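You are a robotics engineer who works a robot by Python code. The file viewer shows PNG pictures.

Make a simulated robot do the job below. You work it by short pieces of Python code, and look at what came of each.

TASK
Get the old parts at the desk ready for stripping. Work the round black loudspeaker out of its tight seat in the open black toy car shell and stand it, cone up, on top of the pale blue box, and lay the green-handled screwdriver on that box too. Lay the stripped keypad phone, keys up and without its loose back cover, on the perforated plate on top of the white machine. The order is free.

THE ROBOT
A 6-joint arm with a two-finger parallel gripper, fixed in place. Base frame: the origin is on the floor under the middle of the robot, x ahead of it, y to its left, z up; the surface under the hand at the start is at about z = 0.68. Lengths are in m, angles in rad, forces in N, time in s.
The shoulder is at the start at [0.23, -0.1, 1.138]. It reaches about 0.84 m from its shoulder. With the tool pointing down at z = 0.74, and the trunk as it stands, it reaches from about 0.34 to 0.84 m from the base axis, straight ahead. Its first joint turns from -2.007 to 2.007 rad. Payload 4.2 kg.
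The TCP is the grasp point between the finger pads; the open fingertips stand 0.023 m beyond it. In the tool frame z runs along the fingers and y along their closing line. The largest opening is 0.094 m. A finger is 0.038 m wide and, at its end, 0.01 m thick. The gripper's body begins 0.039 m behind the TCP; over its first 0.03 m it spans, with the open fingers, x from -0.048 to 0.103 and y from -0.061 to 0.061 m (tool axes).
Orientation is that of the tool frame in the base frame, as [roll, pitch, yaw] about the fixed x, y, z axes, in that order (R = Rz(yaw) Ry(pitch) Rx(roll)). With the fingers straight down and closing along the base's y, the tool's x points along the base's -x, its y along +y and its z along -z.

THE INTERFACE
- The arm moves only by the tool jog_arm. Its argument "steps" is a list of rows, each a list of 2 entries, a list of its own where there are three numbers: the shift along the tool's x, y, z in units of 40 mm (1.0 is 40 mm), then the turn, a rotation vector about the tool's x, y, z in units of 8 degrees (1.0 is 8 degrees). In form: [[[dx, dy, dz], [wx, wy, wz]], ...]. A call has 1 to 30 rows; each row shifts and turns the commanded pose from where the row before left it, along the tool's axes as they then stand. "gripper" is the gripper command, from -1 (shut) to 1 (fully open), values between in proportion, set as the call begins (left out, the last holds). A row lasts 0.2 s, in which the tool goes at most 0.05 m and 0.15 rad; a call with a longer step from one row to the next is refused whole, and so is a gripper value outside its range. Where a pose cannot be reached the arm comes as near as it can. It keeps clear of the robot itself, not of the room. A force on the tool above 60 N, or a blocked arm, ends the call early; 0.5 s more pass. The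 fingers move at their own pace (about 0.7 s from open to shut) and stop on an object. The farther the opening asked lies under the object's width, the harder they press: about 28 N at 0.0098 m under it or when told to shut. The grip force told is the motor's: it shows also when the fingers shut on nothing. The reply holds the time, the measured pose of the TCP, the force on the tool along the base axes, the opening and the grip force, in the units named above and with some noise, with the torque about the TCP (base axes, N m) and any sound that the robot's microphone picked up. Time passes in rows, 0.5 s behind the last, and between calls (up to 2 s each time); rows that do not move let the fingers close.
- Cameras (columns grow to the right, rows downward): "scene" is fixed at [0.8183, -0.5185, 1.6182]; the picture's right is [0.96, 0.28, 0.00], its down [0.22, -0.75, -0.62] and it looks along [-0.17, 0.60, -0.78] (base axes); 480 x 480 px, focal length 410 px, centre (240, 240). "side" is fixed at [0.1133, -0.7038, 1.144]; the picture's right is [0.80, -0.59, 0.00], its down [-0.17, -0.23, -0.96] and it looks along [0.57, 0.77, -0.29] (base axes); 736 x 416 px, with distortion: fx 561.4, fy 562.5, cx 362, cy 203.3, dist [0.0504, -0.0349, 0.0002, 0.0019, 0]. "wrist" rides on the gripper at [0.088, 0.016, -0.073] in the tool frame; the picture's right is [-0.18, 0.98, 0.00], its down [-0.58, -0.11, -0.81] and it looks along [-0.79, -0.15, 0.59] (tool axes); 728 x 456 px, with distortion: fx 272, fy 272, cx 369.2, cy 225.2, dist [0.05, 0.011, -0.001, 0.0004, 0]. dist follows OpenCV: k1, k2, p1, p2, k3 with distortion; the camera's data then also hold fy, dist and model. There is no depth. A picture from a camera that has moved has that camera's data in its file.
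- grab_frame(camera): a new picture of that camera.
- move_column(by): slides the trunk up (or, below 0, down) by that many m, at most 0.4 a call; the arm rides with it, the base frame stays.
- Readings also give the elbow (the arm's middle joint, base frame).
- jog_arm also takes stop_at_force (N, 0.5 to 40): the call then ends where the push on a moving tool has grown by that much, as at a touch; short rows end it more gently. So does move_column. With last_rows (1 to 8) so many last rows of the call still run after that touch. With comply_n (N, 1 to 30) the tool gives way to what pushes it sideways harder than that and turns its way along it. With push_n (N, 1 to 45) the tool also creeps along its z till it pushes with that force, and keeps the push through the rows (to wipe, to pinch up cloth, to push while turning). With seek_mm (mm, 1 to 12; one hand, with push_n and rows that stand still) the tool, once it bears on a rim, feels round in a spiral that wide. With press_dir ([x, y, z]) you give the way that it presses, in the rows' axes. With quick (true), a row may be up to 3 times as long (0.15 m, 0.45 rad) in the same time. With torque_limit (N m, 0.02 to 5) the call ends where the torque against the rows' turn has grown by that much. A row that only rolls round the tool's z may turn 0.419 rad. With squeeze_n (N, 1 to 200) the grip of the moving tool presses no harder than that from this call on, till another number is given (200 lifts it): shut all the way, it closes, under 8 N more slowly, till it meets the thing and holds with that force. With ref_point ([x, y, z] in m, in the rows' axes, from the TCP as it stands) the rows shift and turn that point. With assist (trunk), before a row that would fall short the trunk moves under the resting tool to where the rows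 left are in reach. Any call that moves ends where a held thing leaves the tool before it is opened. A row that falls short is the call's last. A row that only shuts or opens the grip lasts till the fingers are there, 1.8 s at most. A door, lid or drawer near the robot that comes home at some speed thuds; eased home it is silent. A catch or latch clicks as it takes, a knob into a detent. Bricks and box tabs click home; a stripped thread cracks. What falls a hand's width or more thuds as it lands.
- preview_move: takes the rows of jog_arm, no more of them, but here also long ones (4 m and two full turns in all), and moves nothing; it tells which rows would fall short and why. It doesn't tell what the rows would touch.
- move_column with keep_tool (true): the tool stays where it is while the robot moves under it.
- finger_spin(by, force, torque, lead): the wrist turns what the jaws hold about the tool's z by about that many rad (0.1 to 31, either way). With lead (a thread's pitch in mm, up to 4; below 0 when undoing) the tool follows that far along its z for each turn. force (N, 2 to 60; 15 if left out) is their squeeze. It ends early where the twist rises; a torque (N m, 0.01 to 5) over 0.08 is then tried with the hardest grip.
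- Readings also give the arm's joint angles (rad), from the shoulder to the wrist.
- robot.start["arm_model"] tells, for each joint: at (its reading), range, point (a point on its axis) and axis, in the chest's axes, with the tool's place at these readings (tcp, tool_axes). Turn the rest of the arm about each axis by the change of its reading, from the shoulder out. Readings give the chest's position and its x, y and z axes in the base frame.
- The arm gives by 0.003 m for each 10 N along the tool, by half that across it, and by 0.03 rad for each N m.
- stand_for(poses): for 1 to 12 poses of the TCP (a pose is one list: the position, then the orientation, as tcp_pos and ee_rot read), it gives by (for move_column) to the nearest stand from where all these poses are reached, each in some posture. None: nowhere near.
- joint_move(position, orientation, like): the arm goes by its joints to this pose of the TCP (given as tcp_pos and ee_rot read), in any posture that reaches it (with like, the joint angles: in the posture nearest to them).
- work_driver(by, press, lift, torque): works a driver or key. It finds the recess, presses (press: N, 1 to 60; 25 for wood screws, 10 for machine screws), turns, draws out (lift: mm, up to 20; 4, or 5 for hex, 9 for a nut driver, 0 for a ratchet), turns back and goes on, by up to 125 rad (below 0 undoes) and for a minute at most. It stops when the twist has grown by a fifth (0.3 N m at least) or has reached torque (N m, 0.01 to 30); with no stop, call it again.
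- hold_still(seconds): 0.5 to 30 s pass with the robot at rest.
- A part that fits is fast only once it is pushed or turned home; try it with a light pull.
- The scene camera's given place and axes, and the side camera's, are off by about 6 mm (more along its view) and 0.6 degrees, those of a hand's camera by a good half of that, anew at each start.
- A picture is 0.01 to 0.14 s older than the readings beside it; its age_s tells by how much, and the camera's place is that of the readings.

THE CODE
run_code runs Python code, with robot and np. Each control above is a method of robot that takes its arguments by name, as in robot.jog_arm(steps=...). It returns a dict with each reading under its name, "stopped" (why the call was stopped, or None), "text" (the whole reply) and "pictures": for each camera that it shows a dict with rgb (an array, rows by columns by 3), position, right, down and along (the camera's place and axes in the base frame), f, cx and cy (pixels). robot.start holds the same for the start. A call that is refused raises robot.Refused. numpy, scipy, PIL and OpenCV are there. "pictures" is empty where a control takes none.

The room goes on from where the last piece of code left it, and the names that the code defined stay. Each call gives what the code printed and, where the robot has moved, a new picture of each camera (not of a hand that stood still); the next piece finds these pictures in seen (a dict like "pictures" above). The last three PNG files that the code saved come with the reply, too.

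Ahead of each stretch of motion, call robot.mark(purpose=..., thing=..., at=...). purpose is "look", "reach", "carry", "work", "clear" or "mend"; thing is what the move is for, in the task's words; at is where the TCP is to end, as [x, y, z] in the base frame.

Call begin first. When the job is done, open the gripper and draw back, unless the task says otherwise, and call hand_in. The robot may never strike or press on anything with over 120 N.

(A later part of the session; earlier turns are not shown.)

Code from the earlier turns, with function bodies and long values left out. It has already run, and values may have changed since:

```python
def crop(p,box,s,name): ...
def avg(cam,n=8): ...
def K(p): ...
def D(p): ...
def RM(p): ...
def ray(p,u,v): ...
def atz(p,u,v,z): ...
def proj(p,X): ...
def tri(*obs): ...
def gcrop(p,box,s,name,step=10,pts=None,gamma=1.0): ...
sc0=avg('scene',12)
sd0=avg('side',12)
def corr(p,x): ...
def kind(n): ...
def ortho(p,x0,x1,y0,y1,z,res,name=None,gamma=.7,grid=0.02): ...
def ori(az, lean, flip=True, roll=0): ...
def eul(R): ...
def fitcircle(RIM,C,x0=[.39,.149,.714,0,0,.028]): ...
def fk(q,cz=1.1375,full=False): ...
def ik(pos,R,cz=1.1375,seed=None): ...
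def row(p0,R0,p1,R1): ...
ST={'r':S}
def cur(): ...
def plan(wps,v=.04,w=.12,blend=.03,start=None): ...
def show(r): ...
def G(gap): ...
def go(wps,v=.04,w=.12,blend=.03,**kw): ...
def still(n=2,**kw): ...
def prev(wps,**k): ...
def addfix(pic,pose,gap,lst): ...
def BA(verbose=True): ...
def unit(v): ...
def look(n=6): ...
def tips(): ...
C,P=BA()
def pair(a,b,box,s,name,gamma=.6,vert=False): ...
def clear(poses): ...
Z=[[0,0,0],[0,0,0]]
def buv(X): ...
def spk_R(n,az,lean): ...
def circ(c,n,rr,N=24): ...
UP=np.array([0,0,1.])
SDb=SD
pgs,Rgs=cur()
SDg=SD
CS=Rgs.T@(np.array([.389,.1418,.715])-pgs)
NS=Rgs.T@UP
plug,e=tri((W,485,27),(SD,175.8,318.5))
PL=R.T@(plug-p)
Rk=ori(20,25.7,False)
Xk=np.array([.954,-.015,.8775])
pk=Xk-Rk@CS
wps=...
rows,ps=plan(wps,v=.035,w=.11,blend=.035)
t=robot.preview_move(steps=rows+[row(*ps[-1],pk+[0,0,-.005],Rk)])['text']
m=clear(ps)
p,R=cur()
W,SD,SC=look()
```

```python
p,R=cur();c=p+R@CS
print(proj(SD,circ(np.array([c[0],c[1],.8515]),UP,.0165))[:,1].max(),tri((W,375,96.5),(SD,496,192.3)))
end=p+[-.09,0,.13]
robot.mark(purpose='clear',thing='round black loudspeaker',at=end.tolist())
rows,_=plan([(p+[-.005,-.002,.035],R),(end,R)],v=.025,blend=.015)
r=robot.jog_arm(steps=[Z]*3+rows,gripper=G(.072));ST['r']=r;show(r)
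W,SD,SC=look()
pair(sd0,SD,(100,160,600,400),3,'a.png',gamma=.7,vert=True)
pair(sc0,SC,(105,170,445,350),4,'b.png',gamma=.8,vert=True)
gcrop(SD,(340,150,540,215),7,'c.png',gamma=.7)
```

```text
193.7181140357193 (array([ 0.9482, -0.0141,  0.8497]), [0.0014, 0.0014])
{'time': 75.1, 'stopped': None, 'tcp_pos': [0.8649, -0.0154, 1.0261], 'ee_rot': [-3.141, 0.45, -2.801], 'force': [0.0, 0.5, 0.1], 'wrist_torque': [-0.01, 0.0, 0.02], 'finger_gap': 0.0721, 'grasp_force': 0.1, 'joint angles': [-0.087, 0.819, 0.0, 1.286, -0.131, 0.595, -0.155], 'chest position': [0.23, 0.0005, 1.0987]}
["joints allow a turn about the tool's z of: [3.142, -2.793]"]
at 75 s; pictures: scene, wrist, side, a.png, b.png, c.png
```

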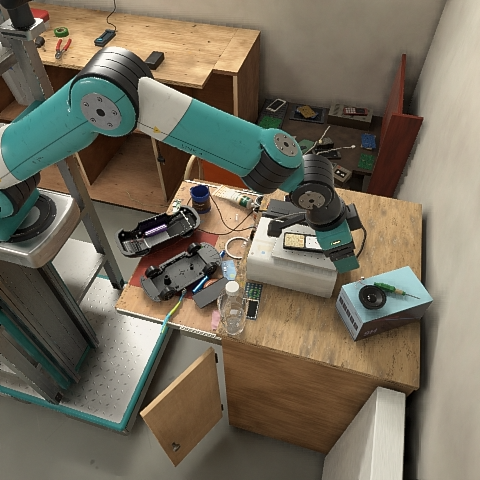

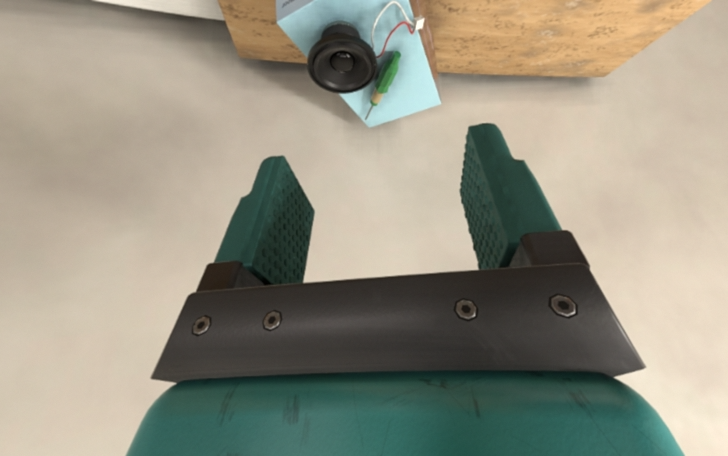

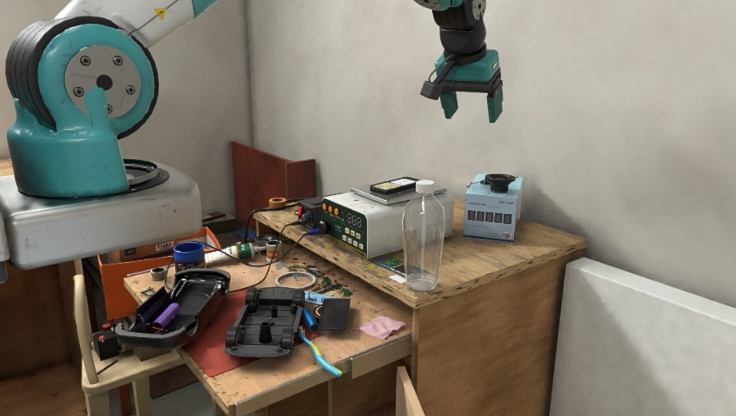

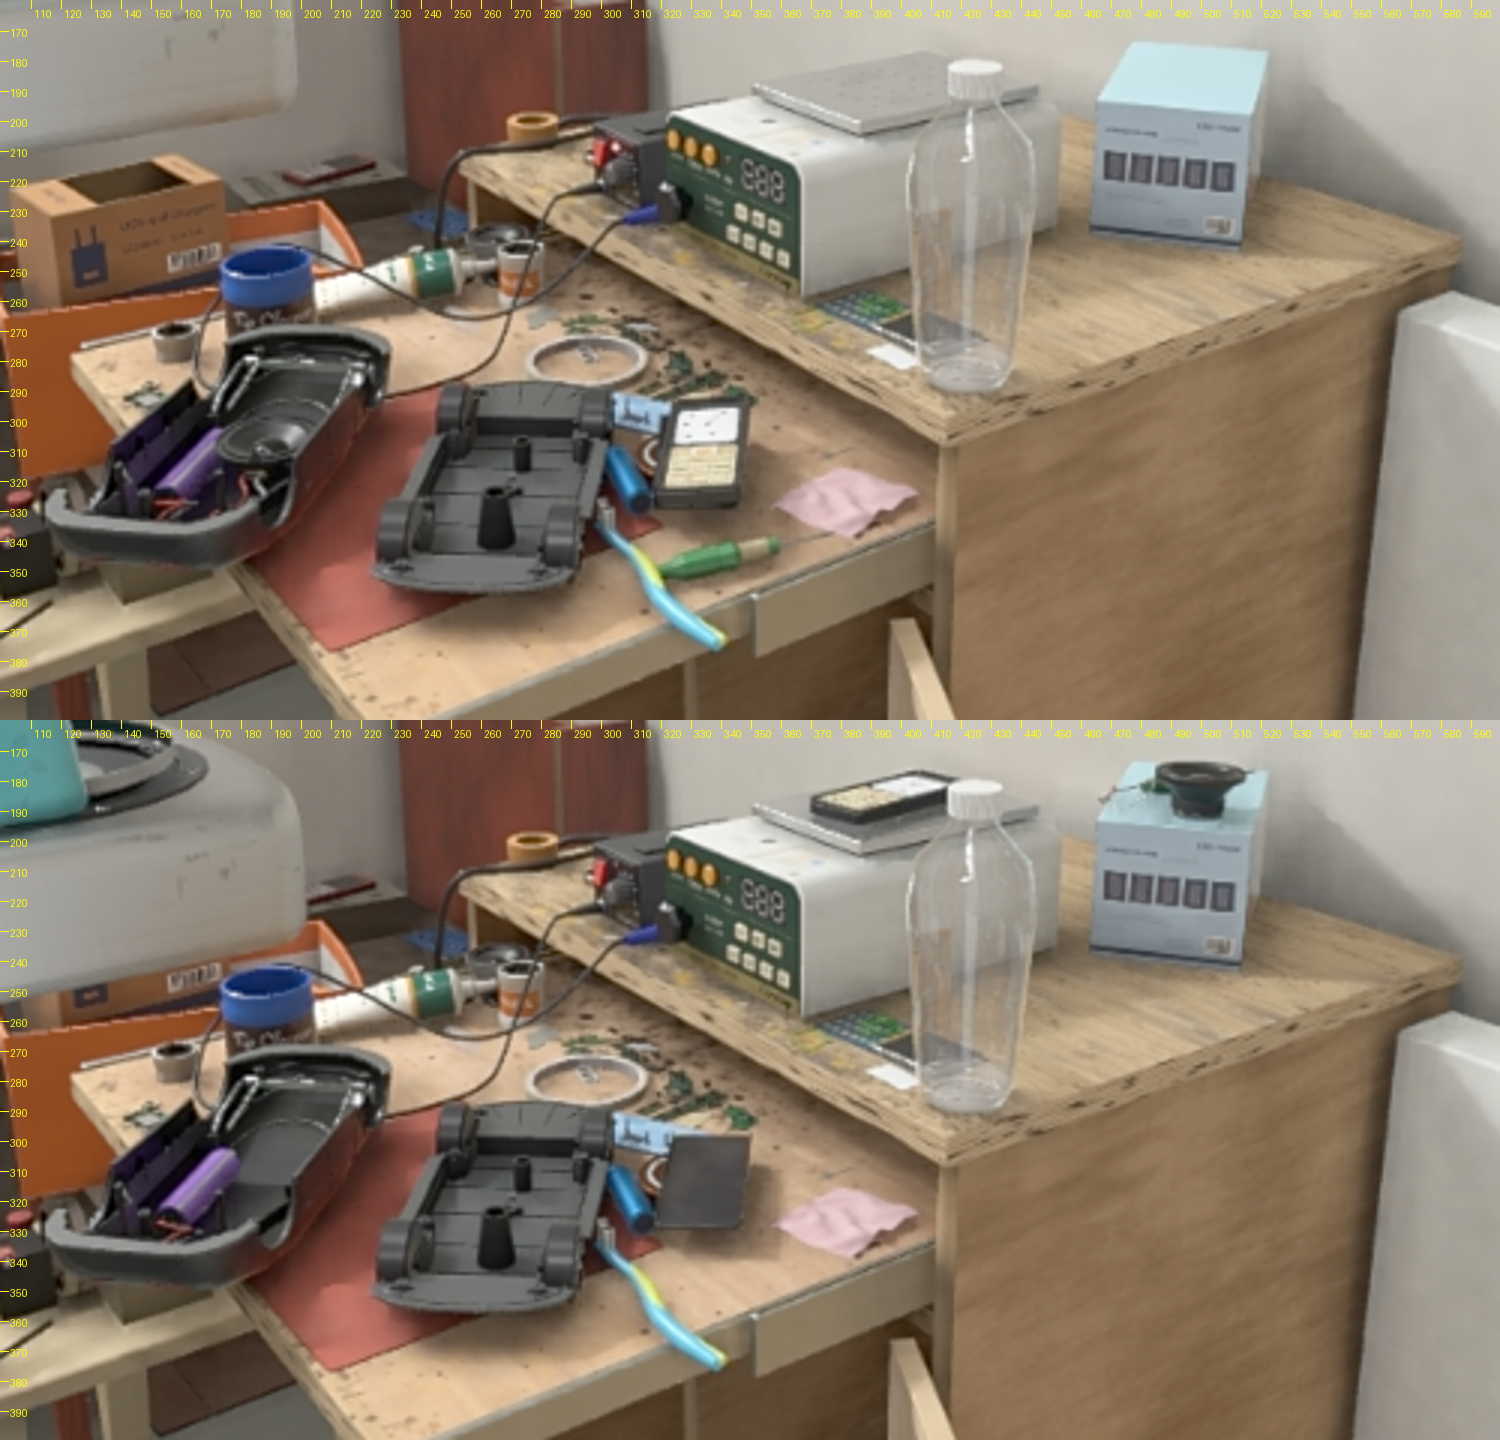

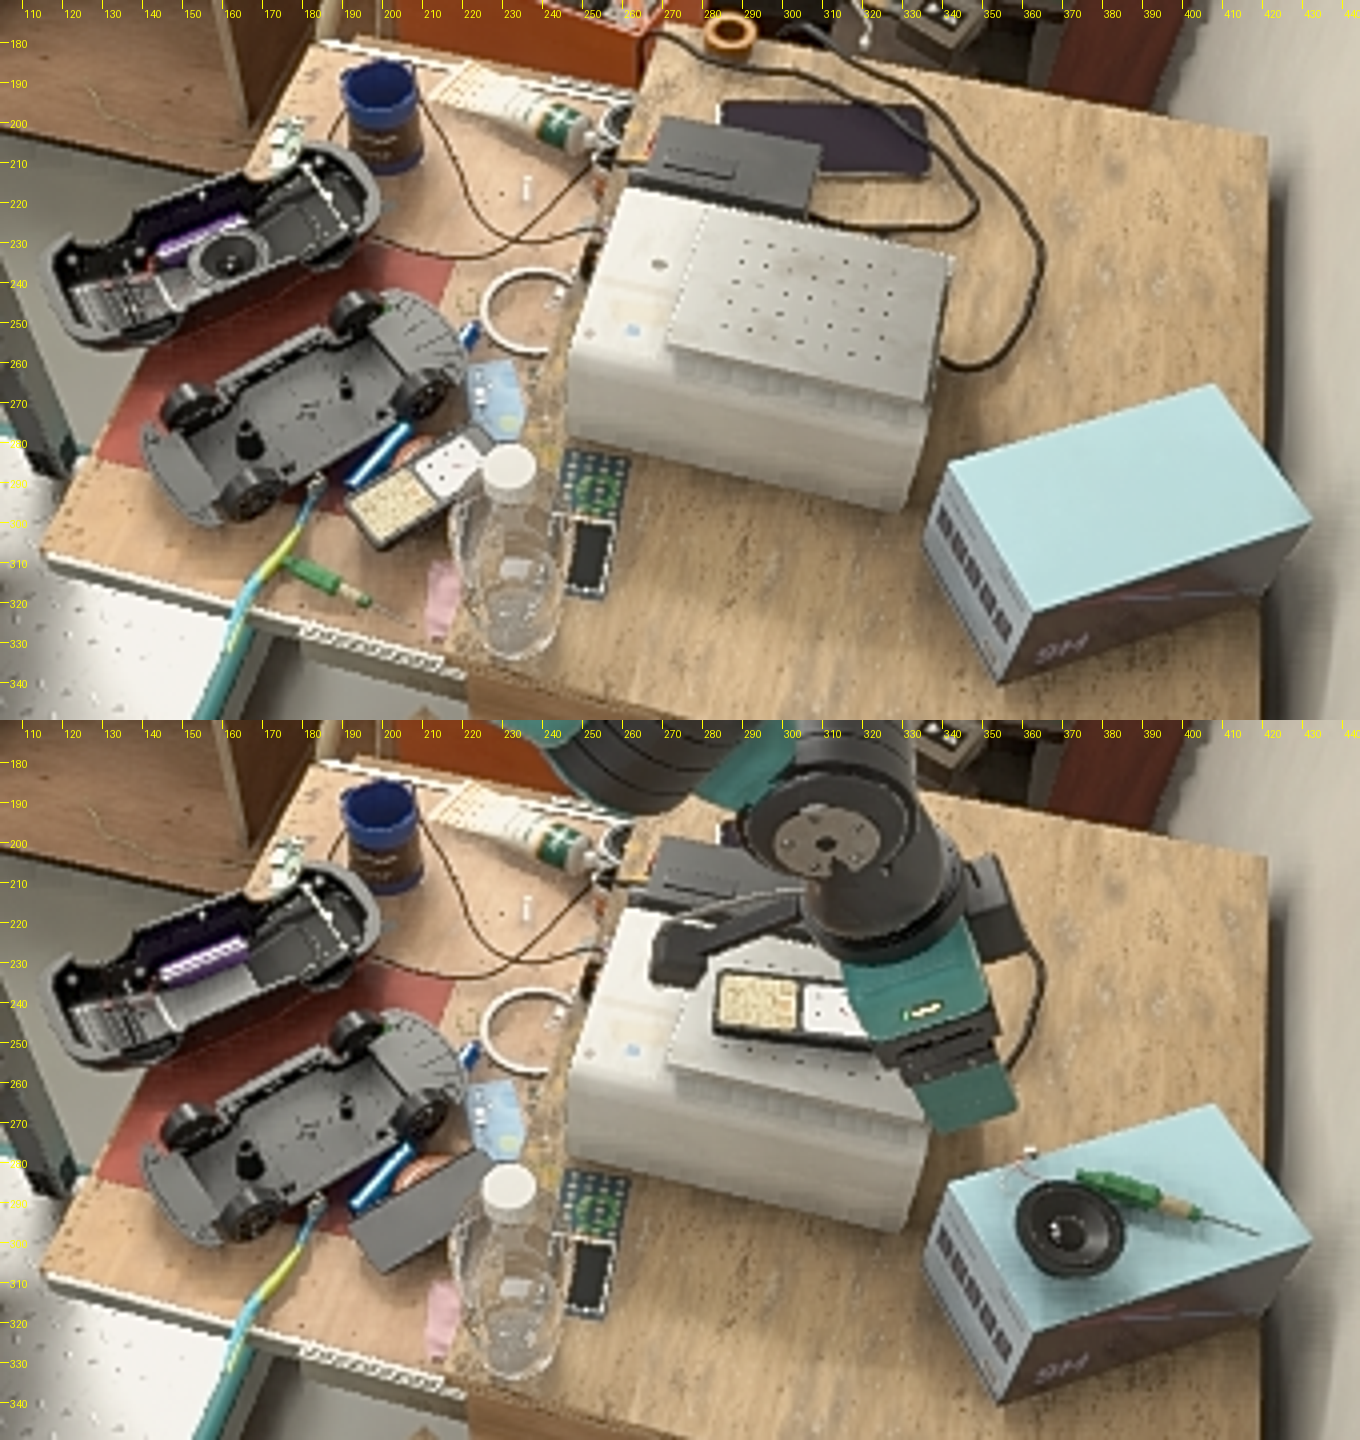

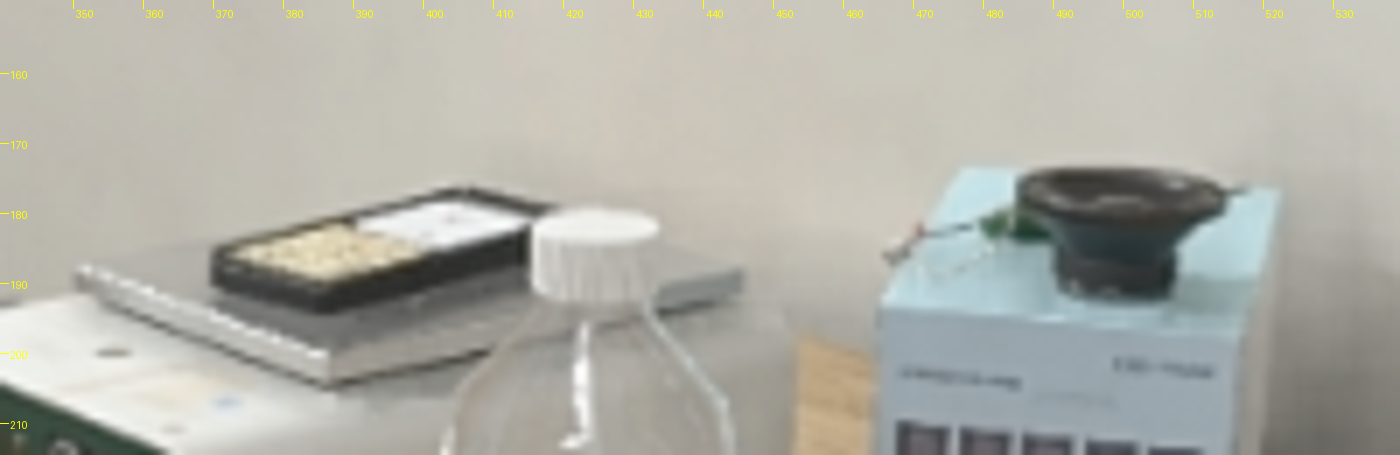

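```python
out=[]
for i in range(8):
    r=robot.hold_still(seconds=1.0);a=robot.grab_frame(camera='side')['pictures']['side']['rgb'];out.append((r['time'],int(a[207:210,304:306,0].mean())))
print(int(sd0['rgb'][207:210,304:306,0].mean()),[int(x['rgb'][207:210,304:306,0].mean()) for x in(SDb,SDg,SD)],out)
W2,SD2,SC2=look()
pair(sd0,SD2,(285,190,335,240),12,'a.png',gamma=.7)
pair(W,W2,(260,0,460,140),4,'b.png',gamma=.8)
```

```text
186 [54, 53, 54] [(76.1, 55), (77.1, 55), (78.1, 55), (79.1, 56), (80.1, 54), (81.1, 55), (82.1, 55), (83.1, 55)]
at 83 s; pictures: scene, wrist, side, a.png, b.png
```

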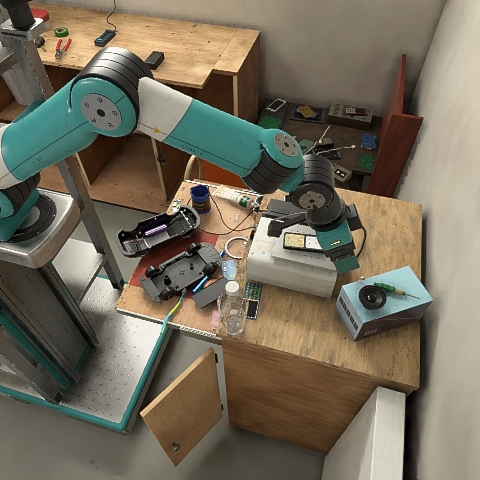

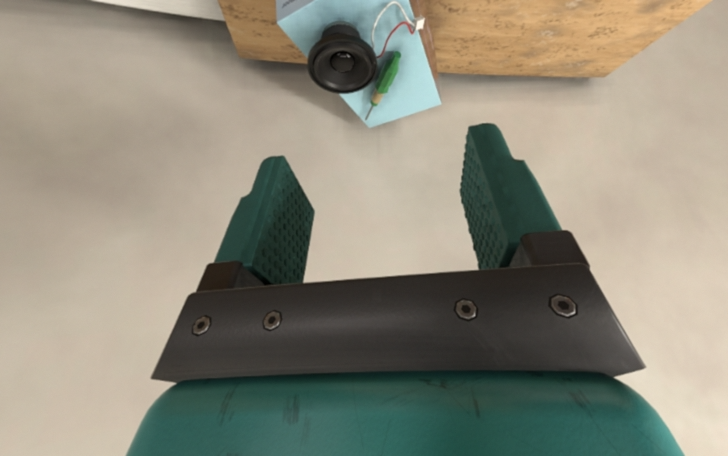

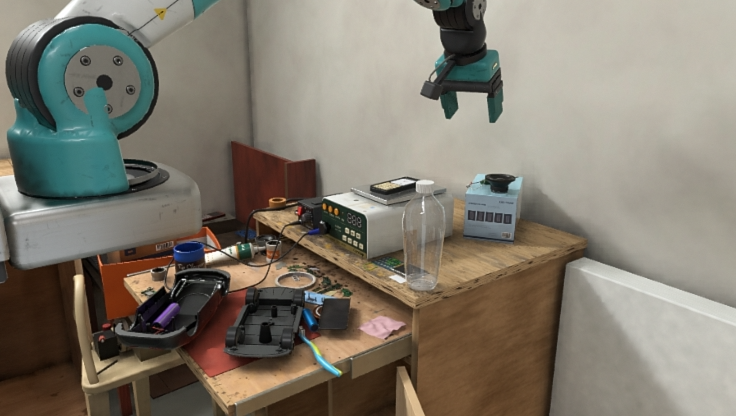

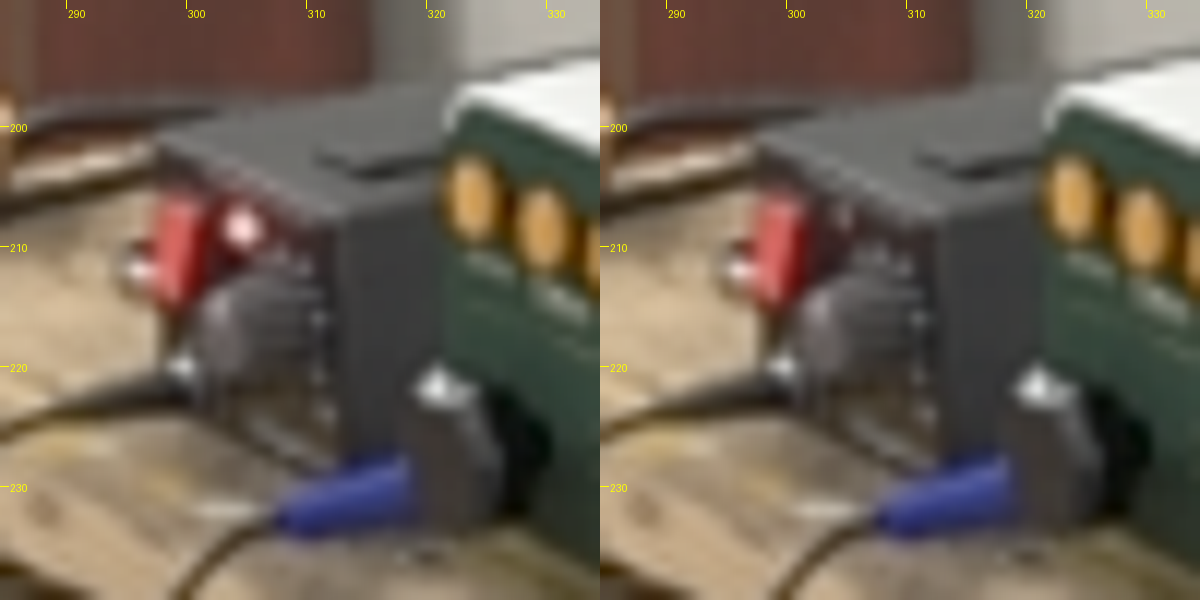

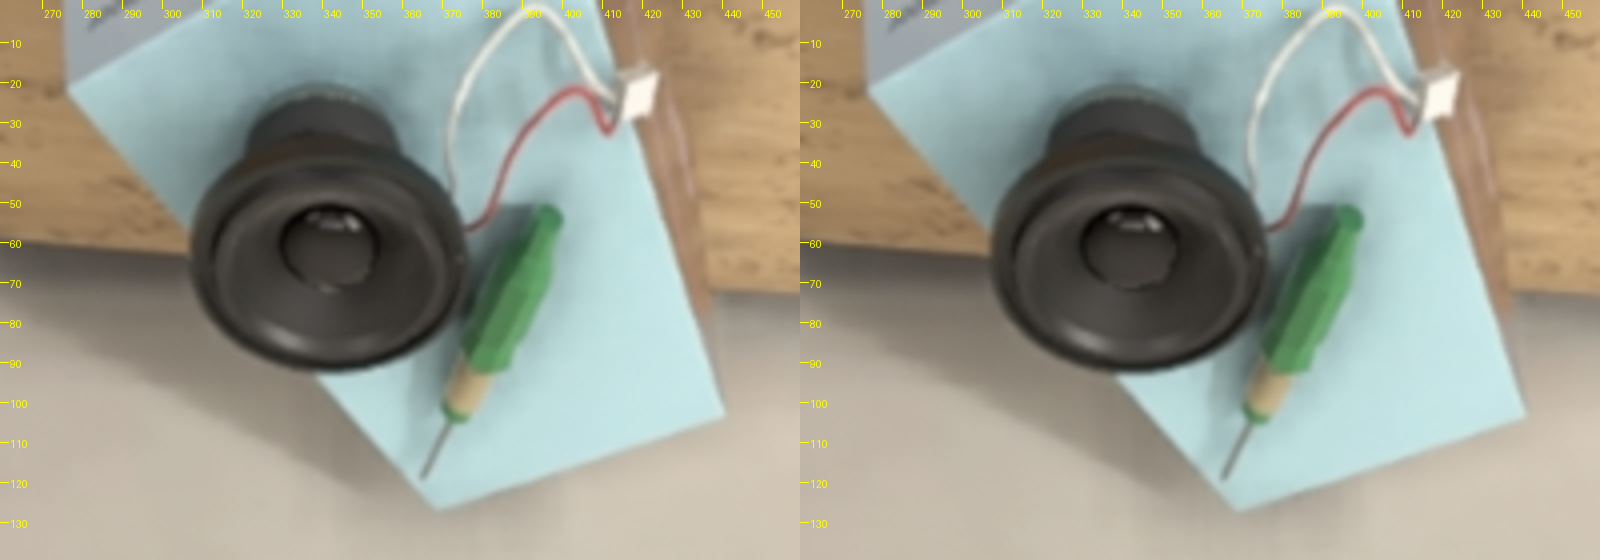

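Request:
hand_in()

```text
Handed in.
```

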